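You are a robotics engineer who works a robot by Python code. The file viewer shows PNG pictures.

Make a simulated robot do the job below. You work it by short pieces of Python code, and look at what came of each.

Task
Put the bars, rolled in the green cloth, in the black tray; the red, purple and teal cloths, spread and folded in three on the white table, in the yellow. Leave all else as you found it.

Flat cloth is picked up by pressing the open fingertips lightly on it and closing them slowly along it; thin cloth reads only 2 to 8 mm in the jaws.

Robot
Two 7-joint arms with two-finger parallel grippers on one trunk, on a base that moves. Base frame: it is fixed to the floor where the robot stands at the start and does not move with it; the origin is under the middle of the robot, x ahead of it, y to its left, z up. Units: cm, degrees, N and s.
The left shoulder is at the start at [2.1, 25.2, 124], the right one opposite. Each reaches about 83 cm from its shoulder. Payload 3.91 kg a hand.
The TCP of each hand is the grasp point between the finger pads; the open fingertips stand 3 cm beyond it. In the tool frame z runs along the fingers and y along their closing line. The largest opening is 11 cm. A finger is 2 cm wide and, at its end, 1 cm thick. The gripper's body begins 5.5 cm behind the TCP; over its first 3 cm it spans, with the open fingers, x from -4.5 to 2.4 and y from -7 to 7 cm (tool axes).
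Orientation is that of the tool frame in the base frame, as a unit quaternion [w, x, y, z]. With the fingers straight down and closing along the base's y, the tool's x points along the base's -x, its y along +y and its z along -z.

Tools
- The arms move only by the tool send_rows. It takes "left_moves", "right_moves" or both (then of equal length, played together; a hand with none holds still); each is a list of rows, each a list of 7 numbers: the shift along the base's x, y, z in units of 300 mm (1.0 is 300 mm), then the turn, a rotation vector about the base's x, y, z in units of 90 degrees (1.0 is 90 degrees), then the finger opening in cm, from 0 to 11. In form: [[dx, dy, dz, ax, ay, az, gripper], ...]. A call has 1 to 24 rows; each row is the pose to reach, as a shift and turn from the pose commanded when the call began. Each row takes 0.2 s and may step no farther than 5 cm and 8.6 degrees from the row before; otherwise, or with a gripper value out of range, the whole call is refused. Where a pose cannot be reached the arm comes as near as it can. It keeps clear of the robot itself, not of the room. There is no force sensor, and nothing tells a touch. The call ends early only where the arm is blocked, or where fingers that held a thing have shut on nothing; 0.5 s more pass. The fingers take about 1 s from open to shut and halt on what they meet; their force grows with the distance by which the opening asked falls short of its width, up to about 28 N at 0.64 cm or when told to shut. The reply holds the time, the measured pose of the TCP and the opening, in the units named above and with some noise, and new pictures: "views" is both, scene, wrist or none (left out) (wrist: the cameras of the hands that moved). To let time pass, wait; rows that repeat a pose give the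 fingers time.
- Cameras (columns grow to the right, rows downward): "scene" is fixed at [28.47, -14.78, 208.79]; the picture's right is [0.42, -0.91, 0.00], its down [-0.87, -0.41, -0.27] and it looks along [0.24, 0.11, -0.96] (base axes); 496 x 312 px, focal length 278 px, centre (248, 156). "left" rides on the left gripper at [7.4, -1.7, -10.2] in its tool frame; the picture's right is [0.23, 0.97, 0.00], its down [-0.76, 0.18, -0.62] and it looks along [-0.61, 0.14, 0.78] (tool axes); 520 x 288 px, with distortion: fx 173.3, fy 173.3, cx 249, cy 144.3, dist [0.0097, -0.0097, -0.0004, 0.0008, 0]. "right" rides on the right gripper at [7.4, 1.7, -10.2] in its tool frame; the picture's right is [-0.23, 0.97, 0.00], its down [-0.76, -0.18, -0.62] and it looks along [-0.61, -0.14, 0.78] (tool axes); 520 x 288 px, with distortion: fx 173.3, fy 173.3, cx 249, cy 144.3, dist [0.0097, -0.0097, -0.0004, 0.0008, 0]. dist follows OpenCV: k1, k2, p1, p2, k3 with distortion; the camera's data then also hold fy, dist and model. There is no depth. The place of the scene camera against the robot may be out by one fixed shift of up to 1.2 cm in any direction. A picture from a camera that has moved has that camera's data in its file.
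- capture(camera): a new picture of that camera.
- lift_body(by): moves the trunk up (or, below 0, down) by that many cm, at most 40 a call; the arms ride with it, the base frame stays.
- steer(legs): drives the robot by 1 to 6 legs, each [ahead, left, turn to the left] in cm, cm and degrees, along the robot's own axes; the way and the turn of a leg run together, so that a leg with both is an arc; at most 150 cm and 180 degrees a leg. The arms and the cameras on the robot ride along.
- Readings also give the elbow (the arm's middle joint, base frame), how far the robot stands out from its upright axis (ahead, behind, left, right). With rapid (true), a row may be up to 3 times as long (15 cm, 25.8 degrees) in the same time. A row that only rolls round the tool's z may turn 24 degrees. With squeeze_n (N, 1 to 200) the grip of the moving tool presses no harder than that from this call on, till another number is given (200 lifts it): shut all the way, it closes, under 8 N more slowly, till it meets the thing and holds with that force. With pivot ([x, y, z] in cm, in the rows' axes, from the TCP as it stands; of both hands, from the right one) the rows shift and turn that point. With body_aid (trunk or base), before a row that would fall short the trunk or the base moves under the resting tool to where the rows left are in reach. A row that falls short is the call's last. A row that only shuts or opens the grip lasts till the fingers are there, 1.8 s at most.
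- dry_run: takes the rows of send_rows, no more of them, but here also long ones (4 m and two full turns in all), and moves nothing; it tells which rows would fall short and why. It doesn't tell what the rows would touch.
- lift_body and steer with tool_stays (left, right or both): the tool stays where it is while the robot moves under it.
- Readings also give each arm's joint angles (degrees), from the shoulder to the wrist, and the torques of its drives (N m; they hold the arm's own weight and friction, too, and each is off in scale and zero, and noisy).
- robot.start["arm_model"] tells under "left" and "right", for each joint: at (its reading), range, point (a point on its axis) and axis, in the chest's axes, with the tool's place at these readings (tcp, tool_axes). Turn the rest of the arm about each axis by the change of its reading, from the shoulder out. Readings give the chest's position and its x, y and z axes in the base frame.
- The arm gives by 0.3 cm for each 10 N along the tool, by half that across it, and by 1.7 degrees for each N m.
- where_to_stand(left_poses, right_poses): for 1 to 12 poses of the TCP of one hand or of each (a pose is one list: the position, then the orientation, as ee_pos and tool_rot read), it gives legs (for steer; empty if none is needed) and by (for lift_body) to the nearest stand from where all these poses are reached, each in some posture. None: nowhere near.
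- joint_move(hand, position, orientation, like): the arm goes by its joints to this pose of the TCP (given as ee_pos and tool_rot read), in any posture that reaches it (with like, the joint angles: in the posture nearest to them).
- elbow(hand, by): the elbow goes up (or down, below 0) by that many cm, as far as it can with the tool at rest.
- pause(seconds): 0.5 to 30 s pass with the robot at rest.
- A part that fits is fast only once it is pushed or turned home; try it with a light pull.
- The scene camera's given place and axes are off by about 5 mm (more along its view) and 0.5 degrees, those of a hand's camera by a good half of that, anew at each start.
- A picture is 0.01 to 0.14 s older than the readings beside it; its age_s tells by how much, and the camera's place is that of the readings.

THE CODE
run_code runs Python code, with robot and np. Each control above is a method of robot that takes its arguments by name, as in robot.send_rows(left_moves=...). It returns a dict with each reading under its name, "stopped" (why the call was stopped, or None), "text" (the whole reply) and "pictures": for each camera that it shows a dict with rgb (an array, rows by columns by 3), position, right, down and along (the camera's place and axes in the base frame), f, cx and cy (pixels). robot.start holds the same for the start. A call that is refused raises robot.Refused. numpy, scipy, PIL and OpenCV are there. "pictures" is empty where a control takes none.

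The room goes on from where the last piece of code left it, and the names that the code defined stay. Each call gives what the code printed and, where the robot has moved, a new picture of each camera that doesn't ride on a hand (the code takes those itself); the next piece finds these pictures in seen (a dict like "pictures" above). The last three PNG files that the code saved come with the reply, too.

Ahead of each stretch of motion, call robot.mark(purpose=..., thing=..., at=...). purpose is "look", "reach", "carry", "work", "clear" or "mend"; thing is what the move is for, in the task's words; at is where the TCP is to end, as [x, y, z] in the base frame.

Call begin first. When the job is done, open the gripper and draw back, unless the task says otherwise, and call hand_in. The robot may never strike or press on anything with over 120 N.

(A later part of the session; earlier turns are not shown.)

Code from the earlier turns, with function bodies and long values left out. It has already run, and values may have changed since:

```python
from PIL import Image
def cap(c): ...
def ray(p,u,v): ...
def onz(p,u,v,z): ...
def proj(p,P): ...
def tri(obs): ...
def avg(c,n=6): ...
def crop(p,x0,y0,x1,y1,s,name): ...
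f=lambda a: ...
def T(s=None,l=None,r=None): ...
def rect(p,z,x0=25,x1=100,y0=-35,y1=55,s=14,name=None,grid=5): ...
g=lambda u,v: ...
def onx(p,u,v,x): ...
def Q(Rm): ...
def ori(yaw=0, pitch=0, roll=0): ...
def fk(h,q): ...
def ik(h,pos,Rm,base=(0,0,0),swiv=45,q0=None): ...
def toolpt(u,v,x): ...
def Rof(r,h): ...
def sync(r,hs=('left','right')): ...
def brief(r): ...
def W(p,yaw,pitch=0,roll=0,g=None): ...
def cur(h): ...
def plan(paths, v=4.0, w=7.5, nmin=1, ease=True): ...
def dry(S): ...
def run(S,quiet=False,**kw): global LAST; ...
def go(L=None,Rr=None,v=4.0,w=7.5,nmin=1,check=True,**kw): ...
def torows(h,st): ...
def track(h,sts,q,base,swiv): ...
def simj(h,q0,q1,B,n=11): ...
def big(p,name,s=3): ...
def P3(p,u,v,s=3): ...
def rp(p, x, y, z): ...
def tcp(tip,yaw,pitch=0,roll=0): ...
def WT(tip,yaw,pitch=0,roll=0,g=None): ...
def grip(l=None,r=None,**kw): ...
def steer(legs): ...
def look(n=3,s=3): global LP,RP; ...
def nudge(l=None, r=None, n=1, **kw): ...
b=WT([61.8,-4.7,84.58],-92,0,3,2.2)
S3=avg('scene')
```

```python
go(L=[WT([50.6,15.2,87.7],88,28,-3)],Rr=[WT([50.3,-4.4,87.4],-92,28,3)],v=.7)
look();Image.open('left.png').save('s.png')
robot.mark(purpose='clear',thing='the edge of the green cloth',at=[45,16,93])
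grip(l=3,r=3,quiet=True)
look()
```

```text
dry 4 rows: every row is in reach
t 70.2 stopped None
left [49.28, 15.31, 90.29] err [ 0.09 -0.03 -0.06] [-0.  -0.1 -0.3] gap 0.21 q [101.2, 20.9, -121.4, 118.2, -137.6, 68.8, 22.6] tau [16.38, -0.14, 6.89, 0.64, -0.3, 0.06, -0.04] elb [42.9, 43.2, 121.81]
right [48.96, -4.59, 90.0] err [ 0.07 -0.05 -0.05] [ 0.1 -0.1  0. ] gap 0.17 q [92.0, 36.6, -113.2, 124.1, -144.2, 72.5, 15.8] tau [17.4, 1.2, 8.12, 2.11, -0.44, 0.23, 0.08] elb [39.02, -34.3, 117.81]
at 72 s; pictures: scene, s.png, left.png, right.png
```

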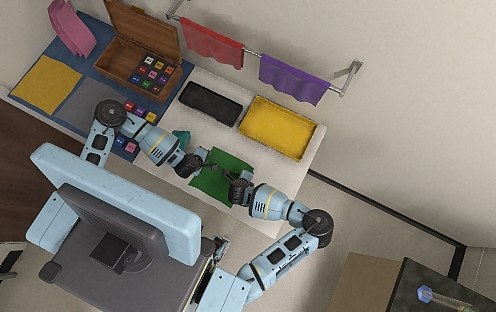

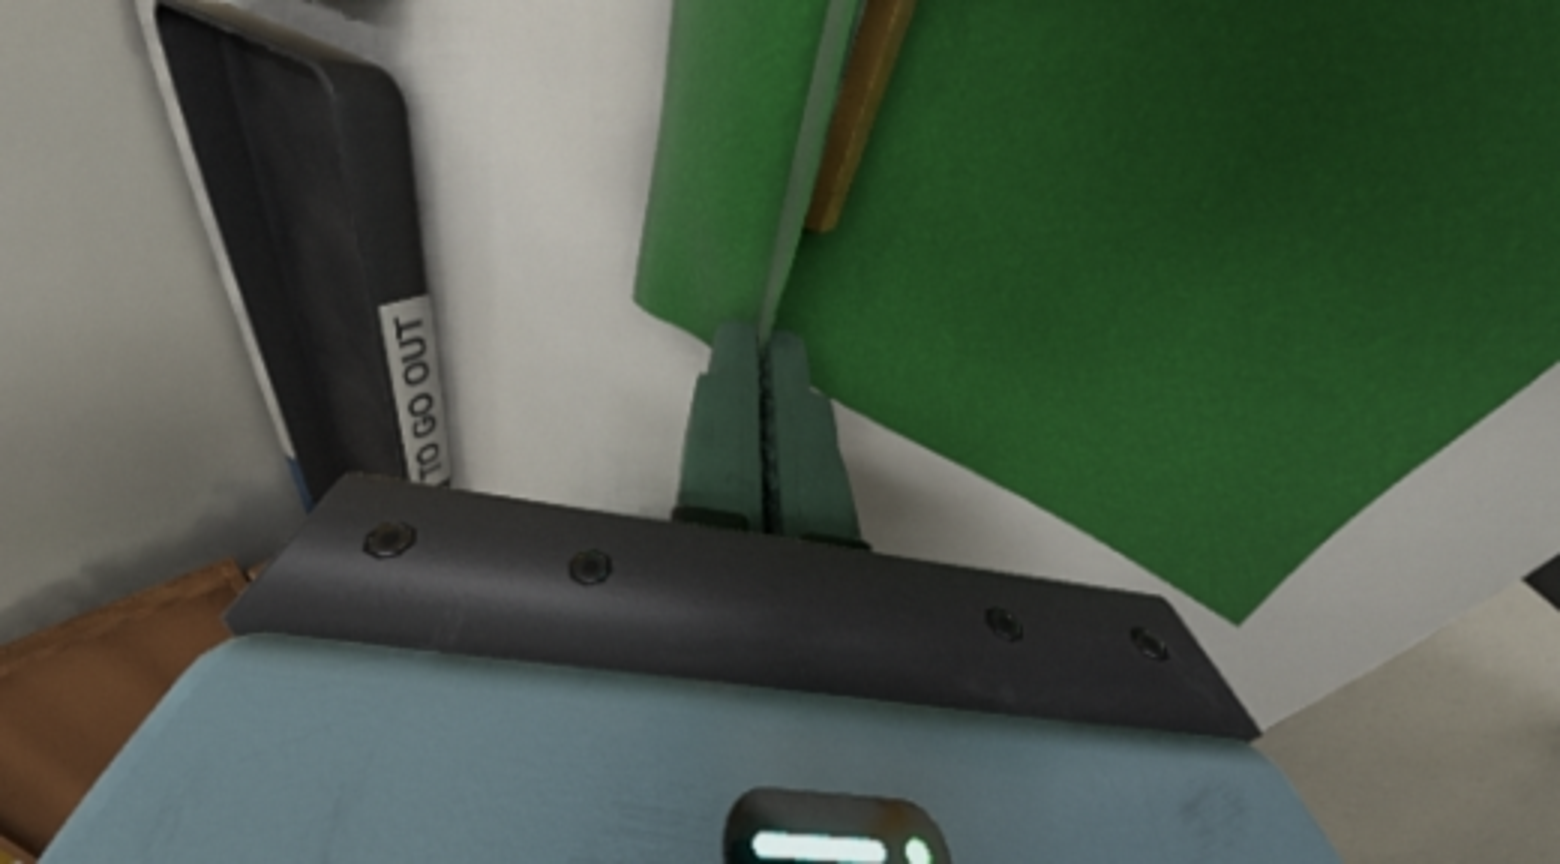

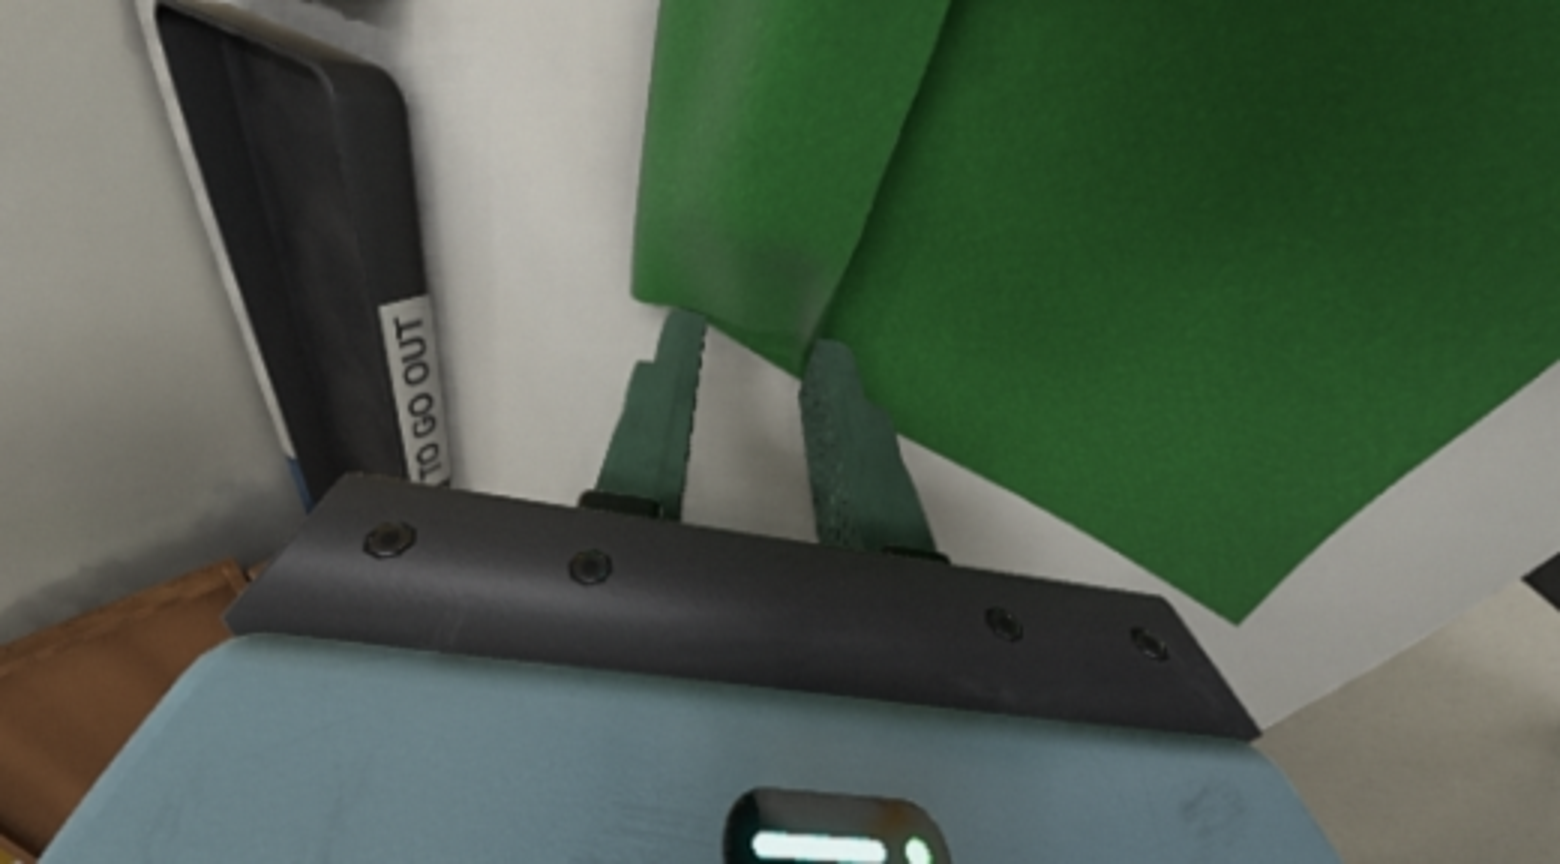

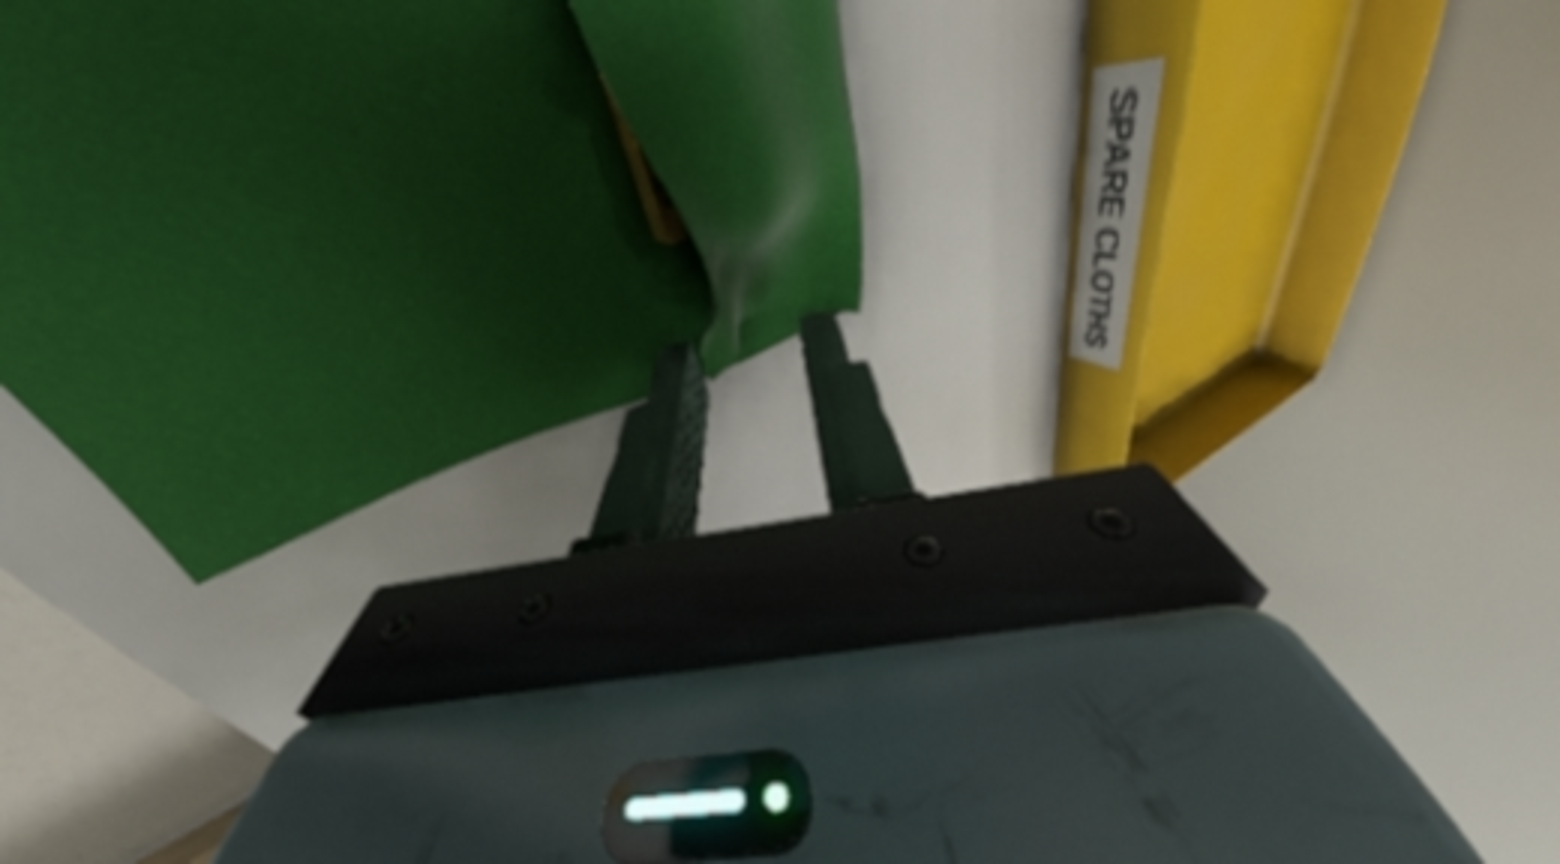

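```python
robot.mark(purpose='reach',thing='the near edge of the green cloth',at=[37,16.6,91])
go(L=[WT([48.3,15.6,88],88,26,-3,3.2),WT([43,16.4,90],88,12,-3,4),WT([37.2,16.7,88],88,0,-3,4.4)],
   Rr=[WT([48,-4.6,87.7],-92,26,3,3.2),WT([42.6,-3.8,89.7],-92,12,3,4),WT([36.7,-3.0,87.7],-92,0,3,4.4)],v=[1.2,3,3])
look()
S3=avg('scene');rect(S3,85.5,25,75,-20,30,22,'s.png',2.5)
```

```text
dry 8 rows: every row is in reach
t 73.6 stopped None
left [37.25, 16.9, 90.98] err [ 0.05  0.04 -0.02] [ 0.1 -0.1 -0.1] gap 4.38 q [101.4, 25.6, -118.2, 127.6, -110.0, 65.5, 13.9] tau [15.28, -0.56, 6.59, 1.18, 0.09, -0.21, -0.05] elb [42.01, 45.79, 122.3]
right [36.72, -3.14, 90.72] err [0.02 0.02 0.02] [ 0.1 -0.1 -0. ] gap 4.38 q [91.8, 35.7, -110.0, 131.4, -114.7, 73.7, 12.5] tau [16.12, 0.6, 7.52, 2.22, -0.12, -0.01, 0.06] elb [39.3, -33.79, 117.9]
at 74 s; pictures: scene, left.png, right.png, s.png
```

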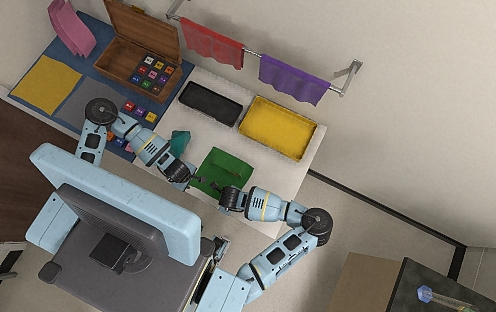

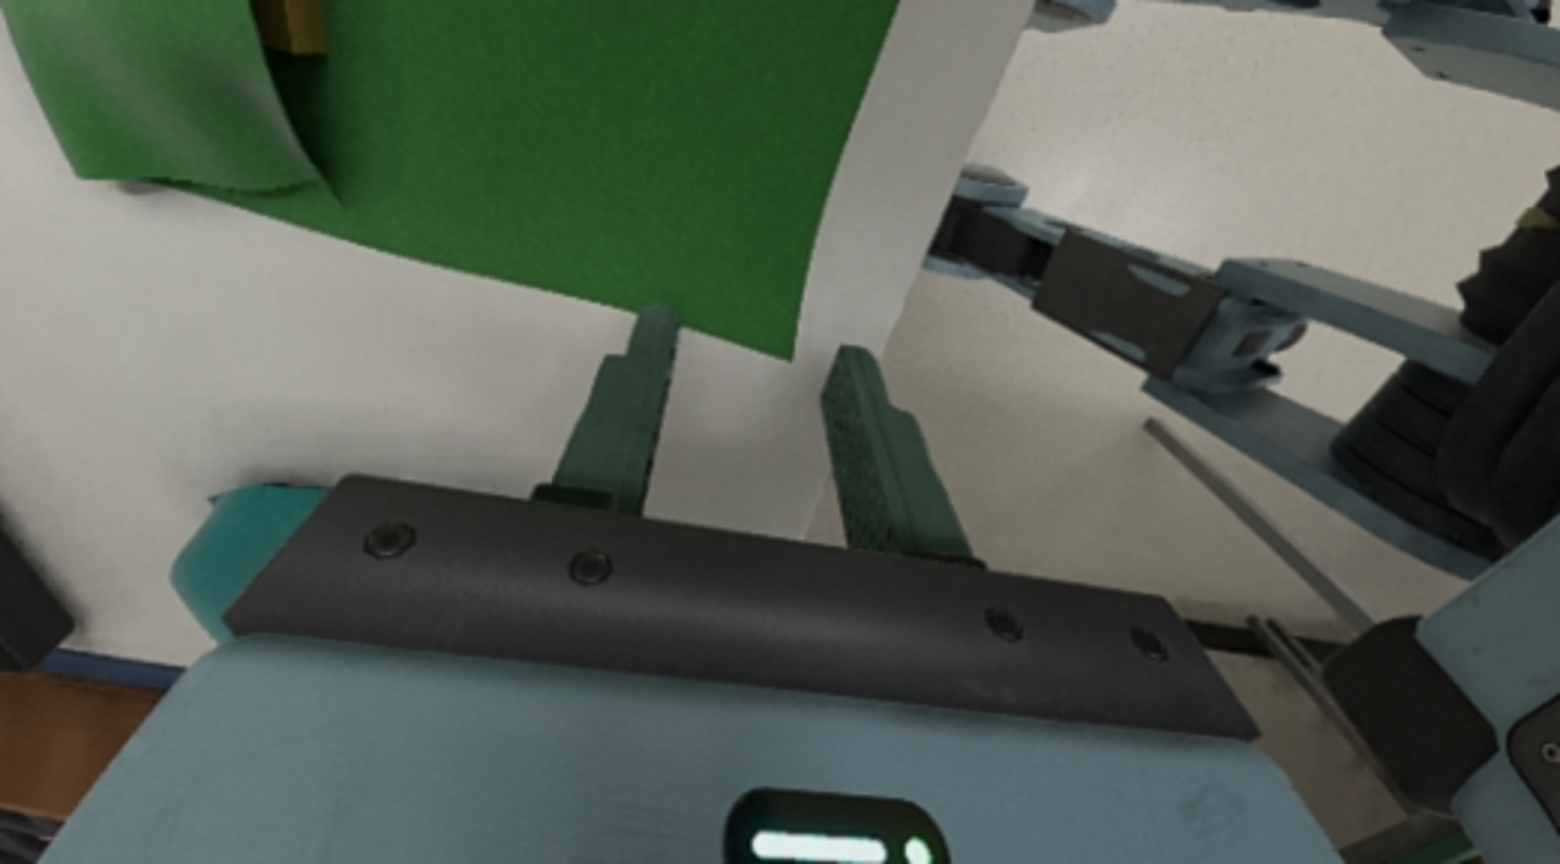

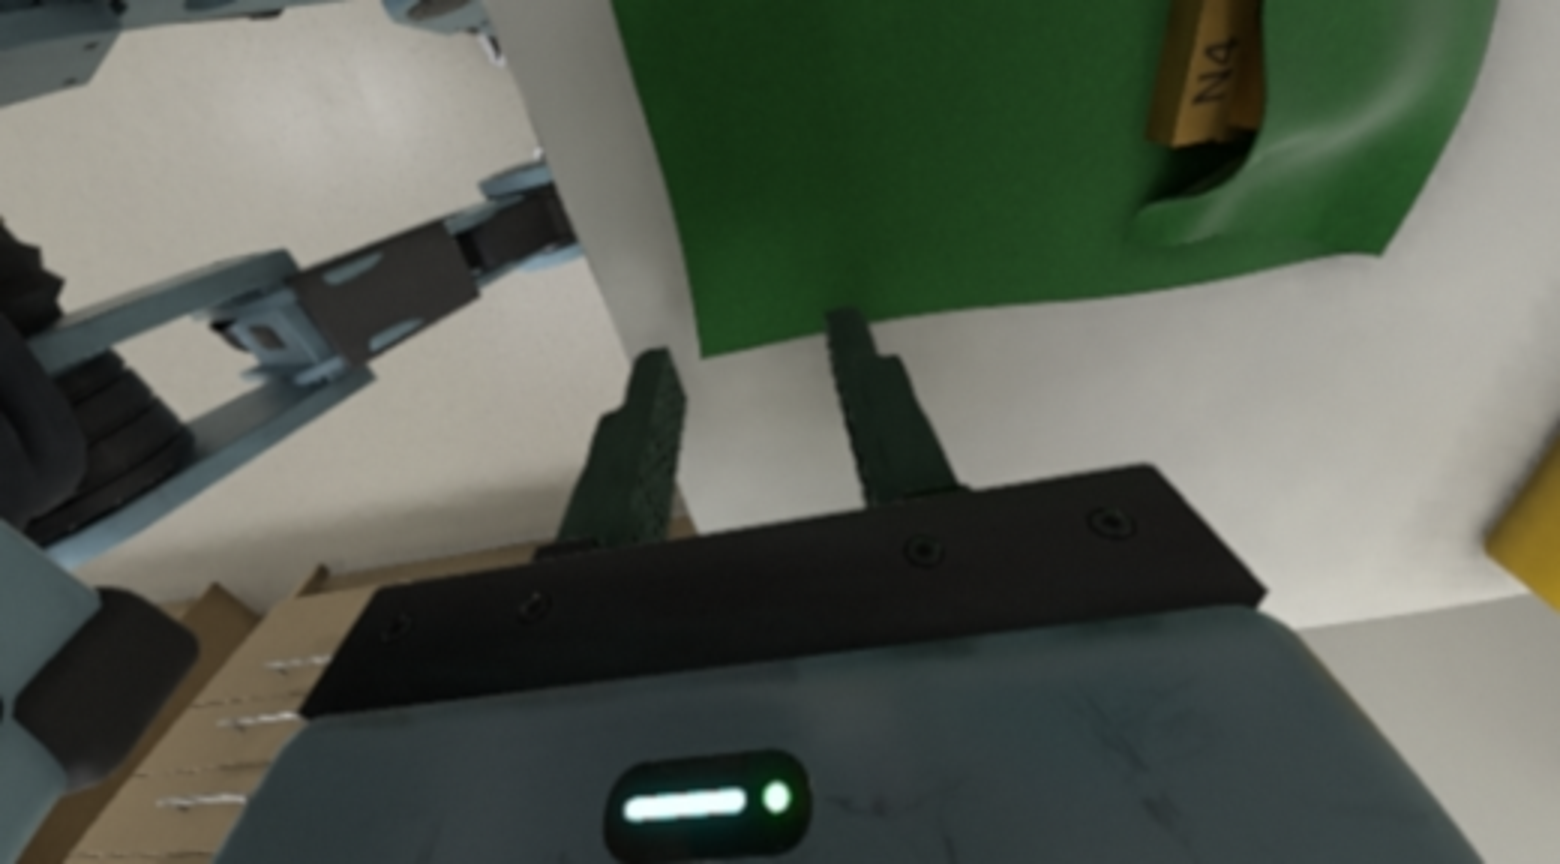

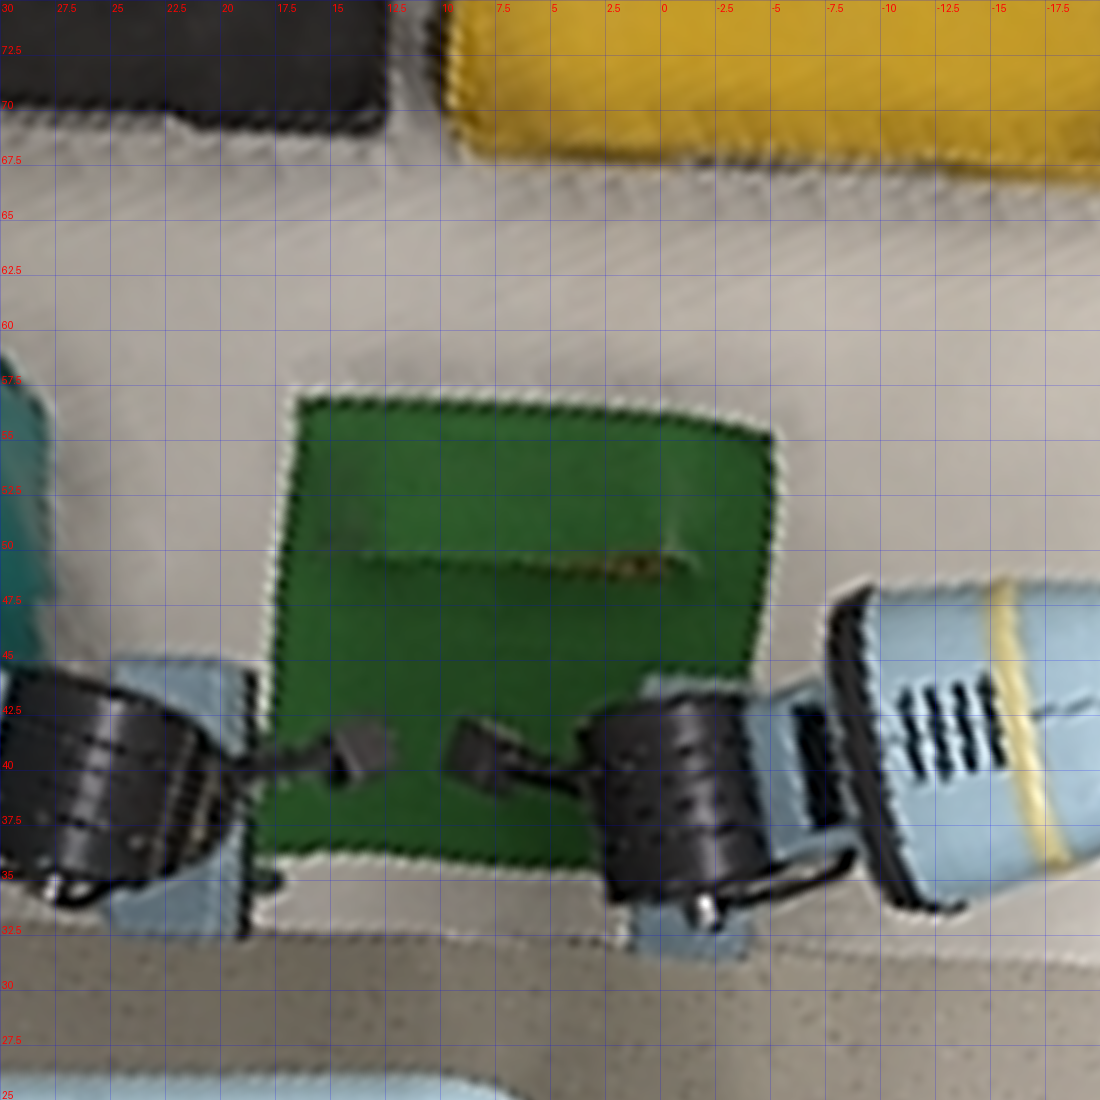

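```python
print([onz(*P3(LP,*a),85.1).round(2) for a in[(793,361),(810,260),(680,324)]],[onz(*P3(RP,*a),84.9).round(2) for a in[(701,358),(683,250),(828,331)]])
go(L=[WT([37.2,16.7,84.85],88,0,-3,4.4)],Rr=[WT([36.75,-3.0,84.65],-92,0,3,4.4)],v=1)
look()
```

```text
[array([35.28, 18.19, 85.1 ]), array([35.61, 14.63, 85.1 ]), array([39.38, 17.54, 85.1 ])] [array([34.67, -4.2 , 84.9 ]), array([35.29, -0.53, 84.9 ]), array([39.15, -4.33, 84.9 ])]
dry 4 rows: every row is in reach
t 74.7 stopped None
left [37.23, 16.82, 88.02] err [ 0.03 -0.04  0.17] [ 0.1 -0.3 -0.1] gap 4.38 q [98.2, 24.3, -120.8, 124.6, -114.1, 63.5, 14.4] tau [12.93, -0.8, 5.25, 1.29, -0.06, -0.31, 0.01] elb [42.09, 45.11, 120.41]
right [36.8, -3.1, 87.89] err [0.05 0.06 0.24] [-0.  -0.3 -0. ] gap 4.38 q [88.4, 34.9, -111.8, 128.3, -118.9, 71.9, 11.9] tau [14.57, 0.74, 6.25, 2.03, -0.19, 0.0, 0.1] elb [39.1, -33.41, 116.19]
at 75 s; pictures: scene, left.png, right.png
```

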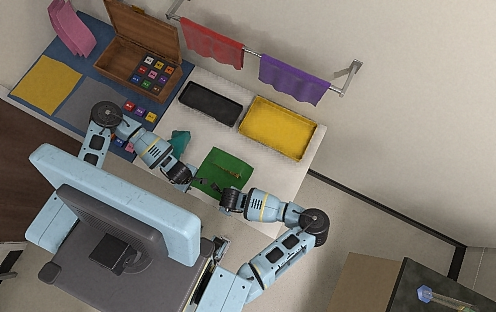

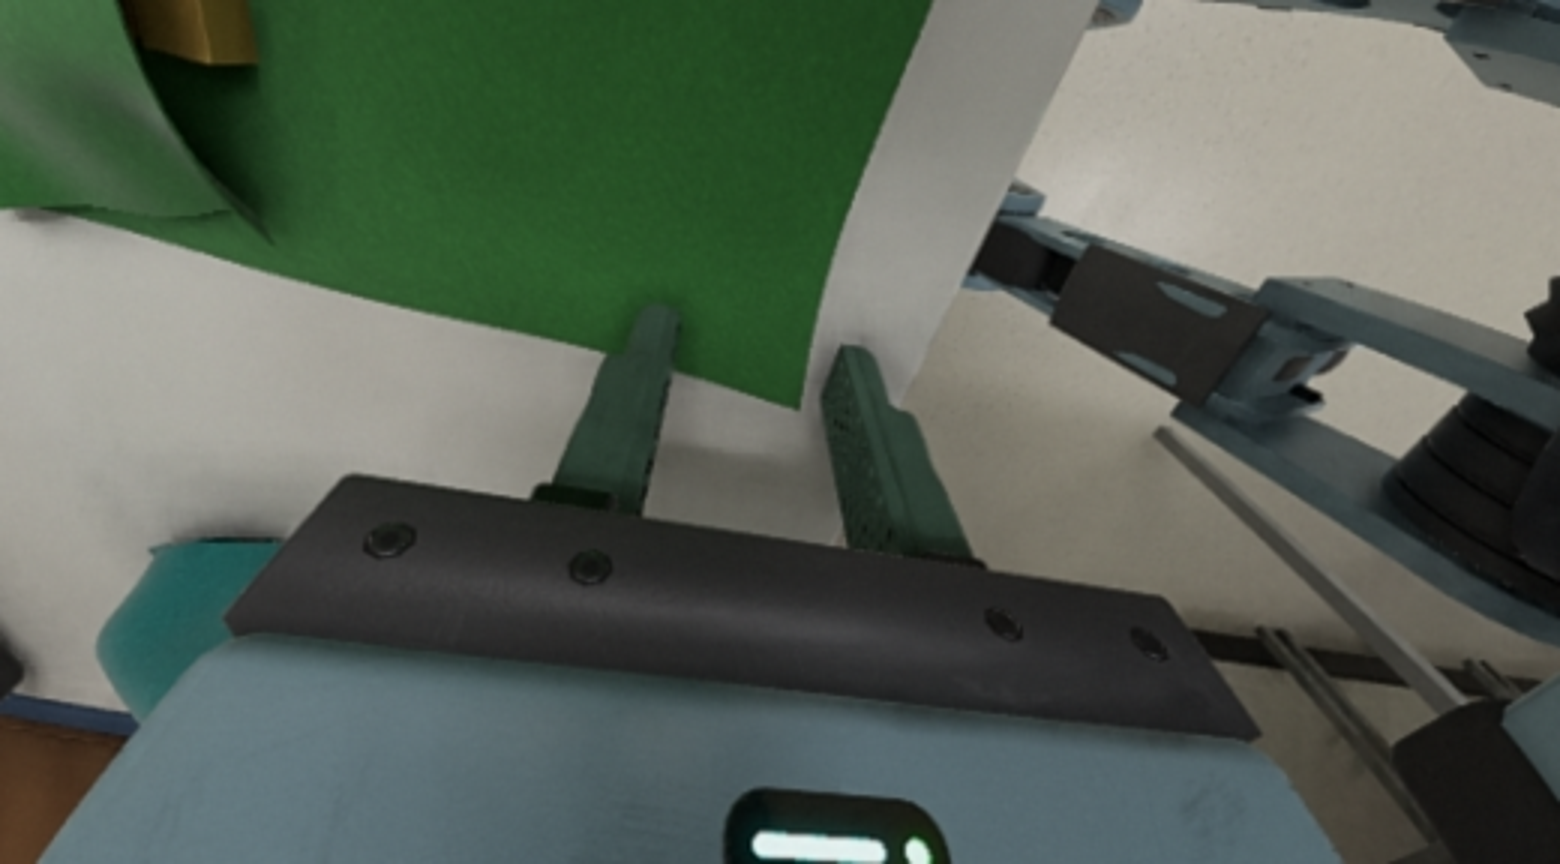

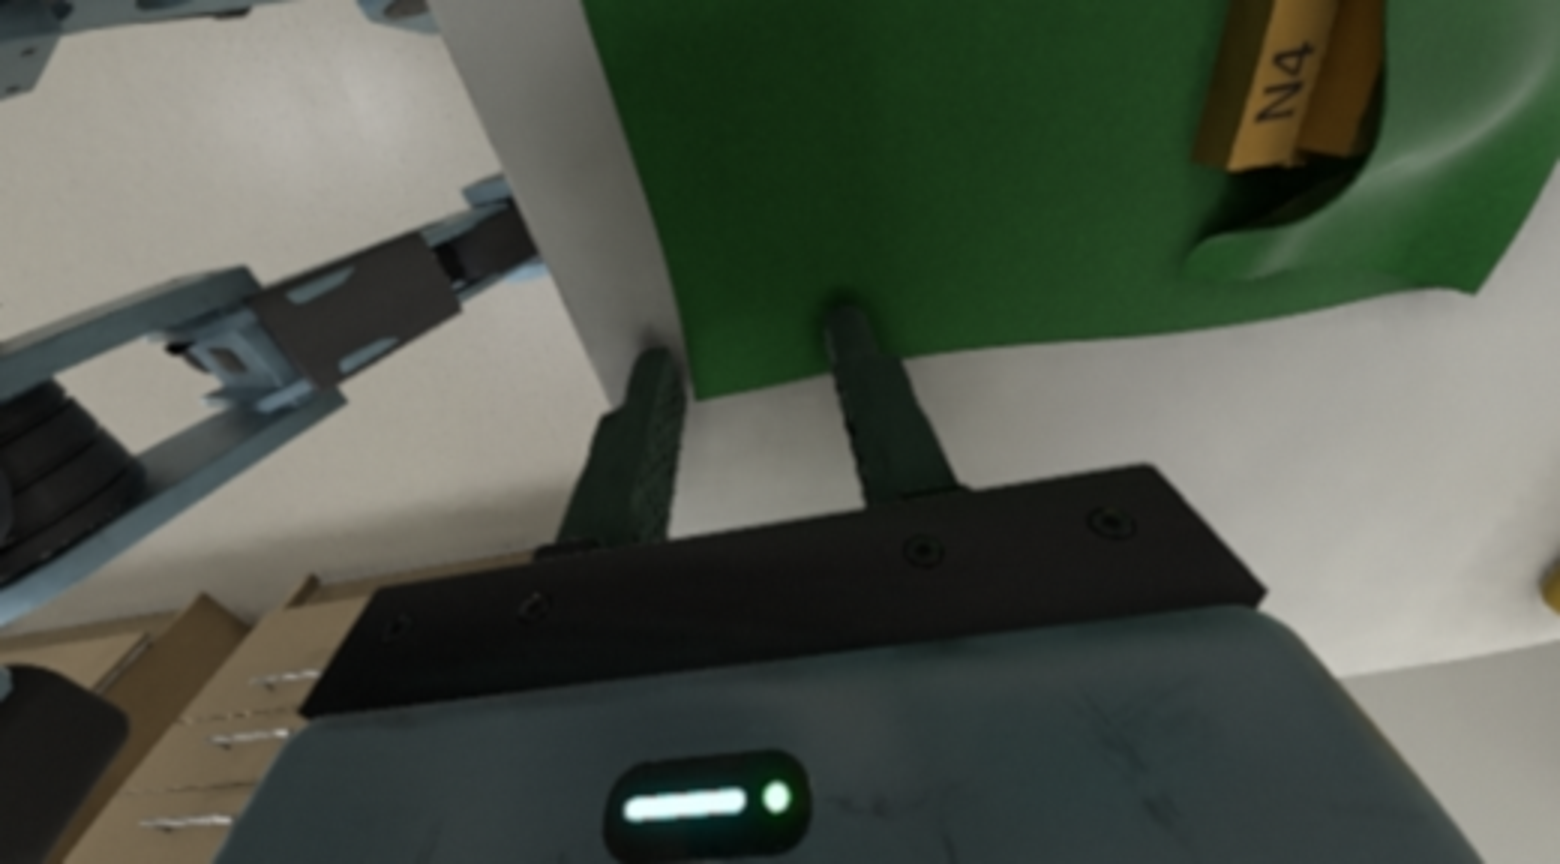

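```python
robot.mark(purpose='work',thing='pinch the near edge of the green cloth',at=[38.4,16.8,87.9])
nudge(l=(1.2,0,0,0),r=(1.2,0,0,0),n=10)
look()
```

```text
t 77.2 stopped None
left [38.3, 16.78, 88.04] err [-0.1  -0.08  0.19] [ 0.2 -0.1 -0.3] gap 0.28 q [98.5, 24.4, -120.3, 122.7, -112.2, 63.0, 11.6] tau [14.55, 0.64, 4.9, 0.8, -0.19, -0.03, -0.05] elb [42.12, 45.1, 120.6]
right [37.83, -3.09, 87.9] err [-0.12  0.07  0.25] [ 0.1 -0.1  0.3] gap 0.32 q [88.9, 35.0, -111.2, 126.6, -117.3, 71.3, 9.6] tau [15.06, 2.02, 5.89, 0.99, -0.26, 0.14, 0.09] elb [39.1, -33.41, 116.39]
at 78 s; pictures: scene, left.png, right.png
```

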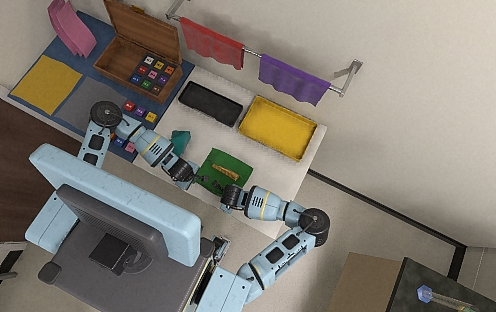

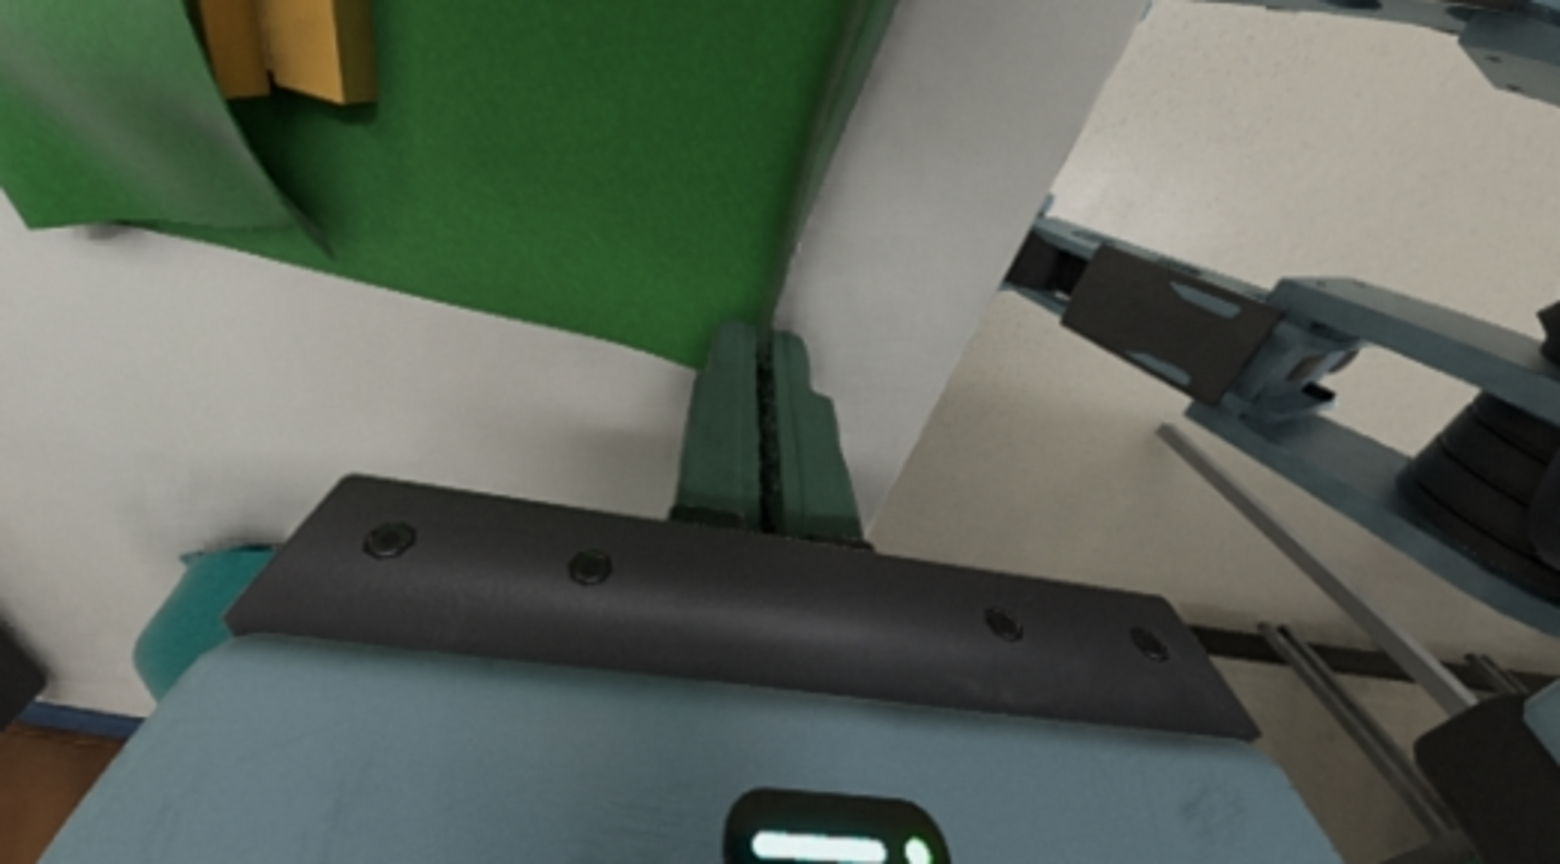

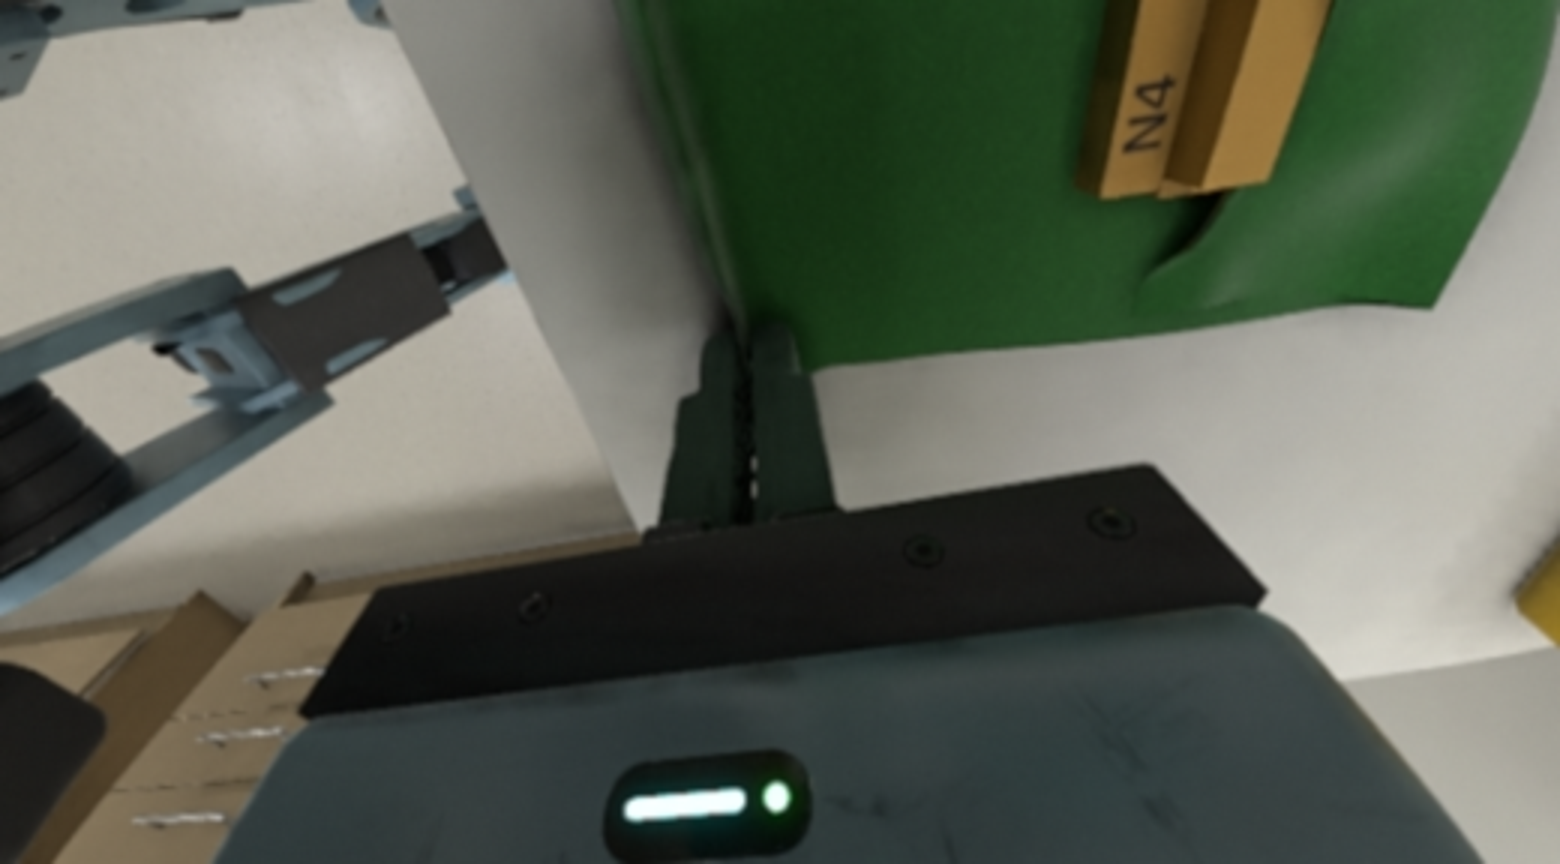

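```python
LPo,RPo=LP,RP
look(2)
print('moved px',np.abs(LP['rgb'].astype(int)-LPo['rgb']).max(-1).__gt__(30).sum(),np.abs(RP['rgb'].astype(int)-RPo['rgb']).max(-1).__gt__(30).sum())
print('L',[onz(*P3(LP,*a),z).round(1) for a,z in[((377,102),85.1),((343,105),86.3),((275,85),86.3),((270,97),86.3),((228,97),87.5),((332,257),85.3),((28,228),86)]])
print('R',[onz(*P3(RP,*a),z).round(1) for a,z in[((1078,185),84.9),((1100,198),86.1),((1160,193),86.1),((1202,188),87.3),((1268,180),87.3),((1145,280),85.1),((1435,308),85.7)]])
S3=avg('scene',8);rect(S3,86.5,35,65,-10,25,36,'s.png',2.5)
crop(LP,0,0,140,100,8,'left.png');crop(RP,340,0,520,120,8,'right.png')
```

```text
moved px 0 0
L [array([47.5, 12.1, 85.1]), array([47.5, 12.1, 86.3]), array([48.7, 12. , 86.3]), array([48.9, 12.2, 86.3]), array([48.7, 12.1, 87.5]), array([49.2, 15.8, 85.3]), array([55.7, 16. , 86. ])]
R [array([46.5, -0.7, 84.9]), array([46.4, -0.7, 86.1]), array([47.6, -1. , 86.1]), array([47.6, -0.6, 87.3]), array([48.9, -0.8, 87.3]), array([48.3, -3.5, 85.1]), array([55.3, -5.7, 85.7])]
at 78 s; pictures: s.png, left.png, right.png
```

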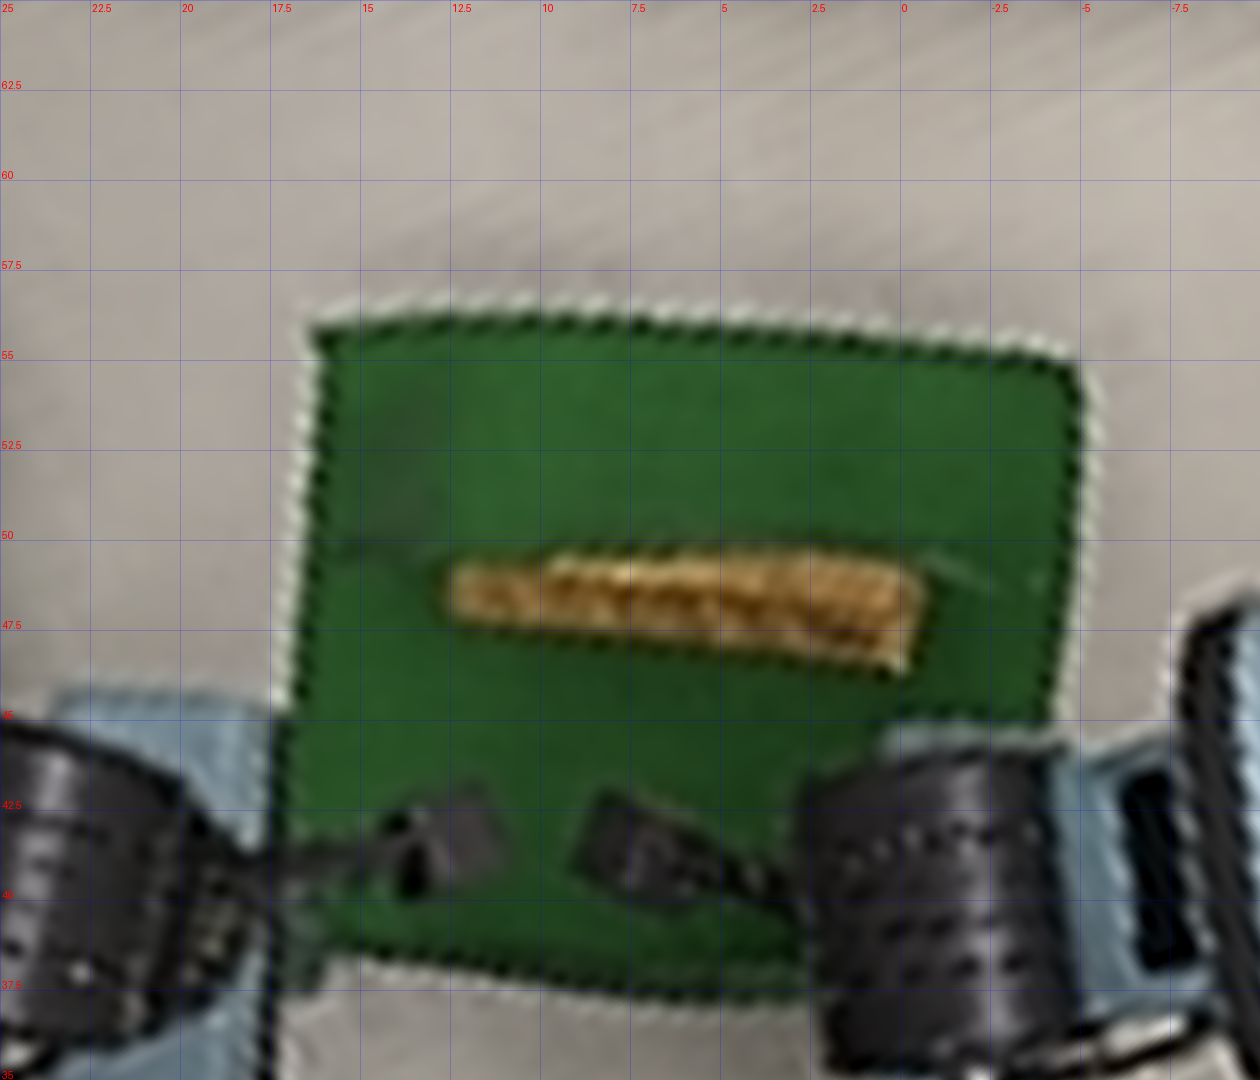

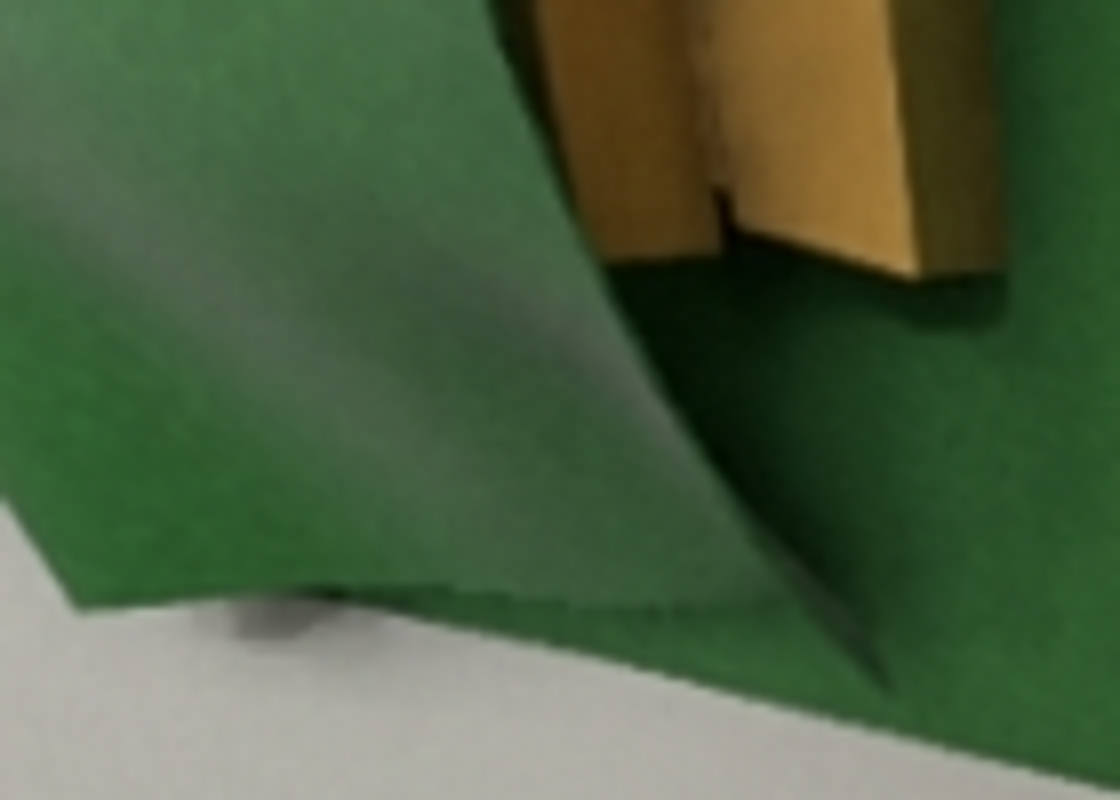

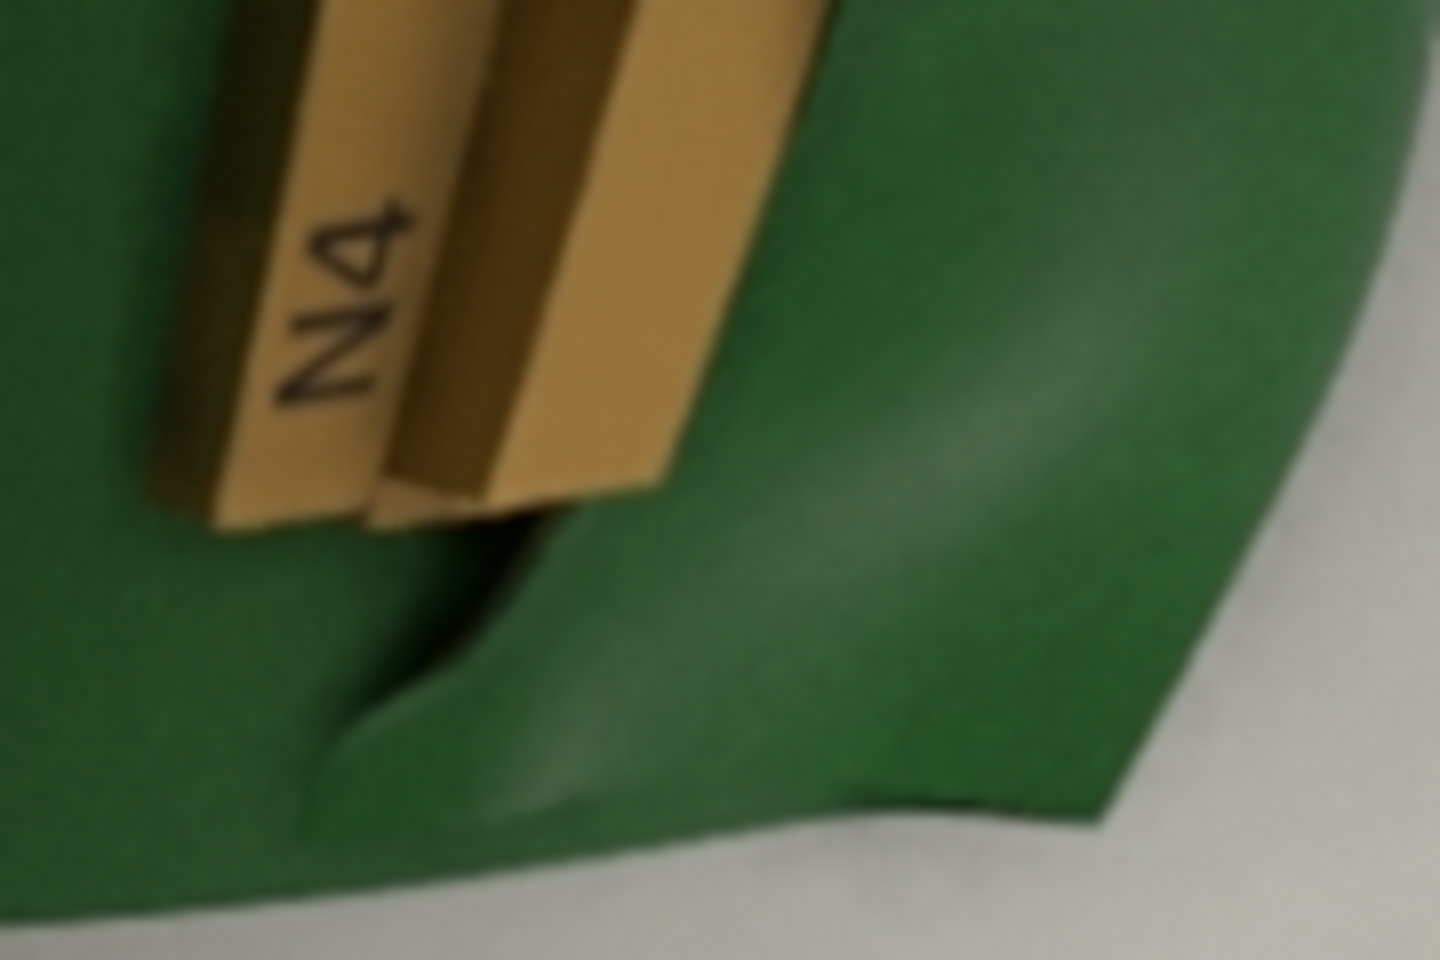

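```python
robot.mark(purpose='work',thing='roll the green cloth round the bars',at=[48.5,16.2,98.5])
go(L=[WT([39,16.7,87.5],88,0,-3),WT([42.5,16.5,92.2],88,0,-3),WT([48.3,16.2,95.6],88,0,-3)],
   Rr=[WT([38.5,-3.0,87.3],-92,0,3),WT([42,-3.2,92],-92,0,3),WT([48,-3.5,95.5],-92,0,3)],v=1.2)
look(2)
S3=avg('scene',6);rect(S3,86.5,35,65,-10,25,36,'s.png',2.5)
```

```text
dry 13 rows: every row is in reach
t 80.6 stopped None
left [48.35, 16.38, 98.61] err [0.05 0.02 0.01] [-0.2  0.1 -0.2] gap 0.24 q [109.7, 26.3, -110.3, 110.8, -89.1, 68.8, -9.4] tau [17.22, -0.39, 7.74, -0.35, -0.08, -0.18, 0.04] elb [41.79, 46.0, 127.2]
right [48.08, -3.64, 98.49] err [ 0.08  0.02 -0.01] [0.2 0.  0.2] gap 0.24 q [101.6, 36.1, -101.3, 115.3, -94.9, 76.6, -8.2] tau [20.14, 0.97, 9.1, 0.35, -0.13, 0.01, 0.13] elb [39.88, -33.91, 123.32]
at 81 s; pictures: scene, left.png, right.png, s.png
```

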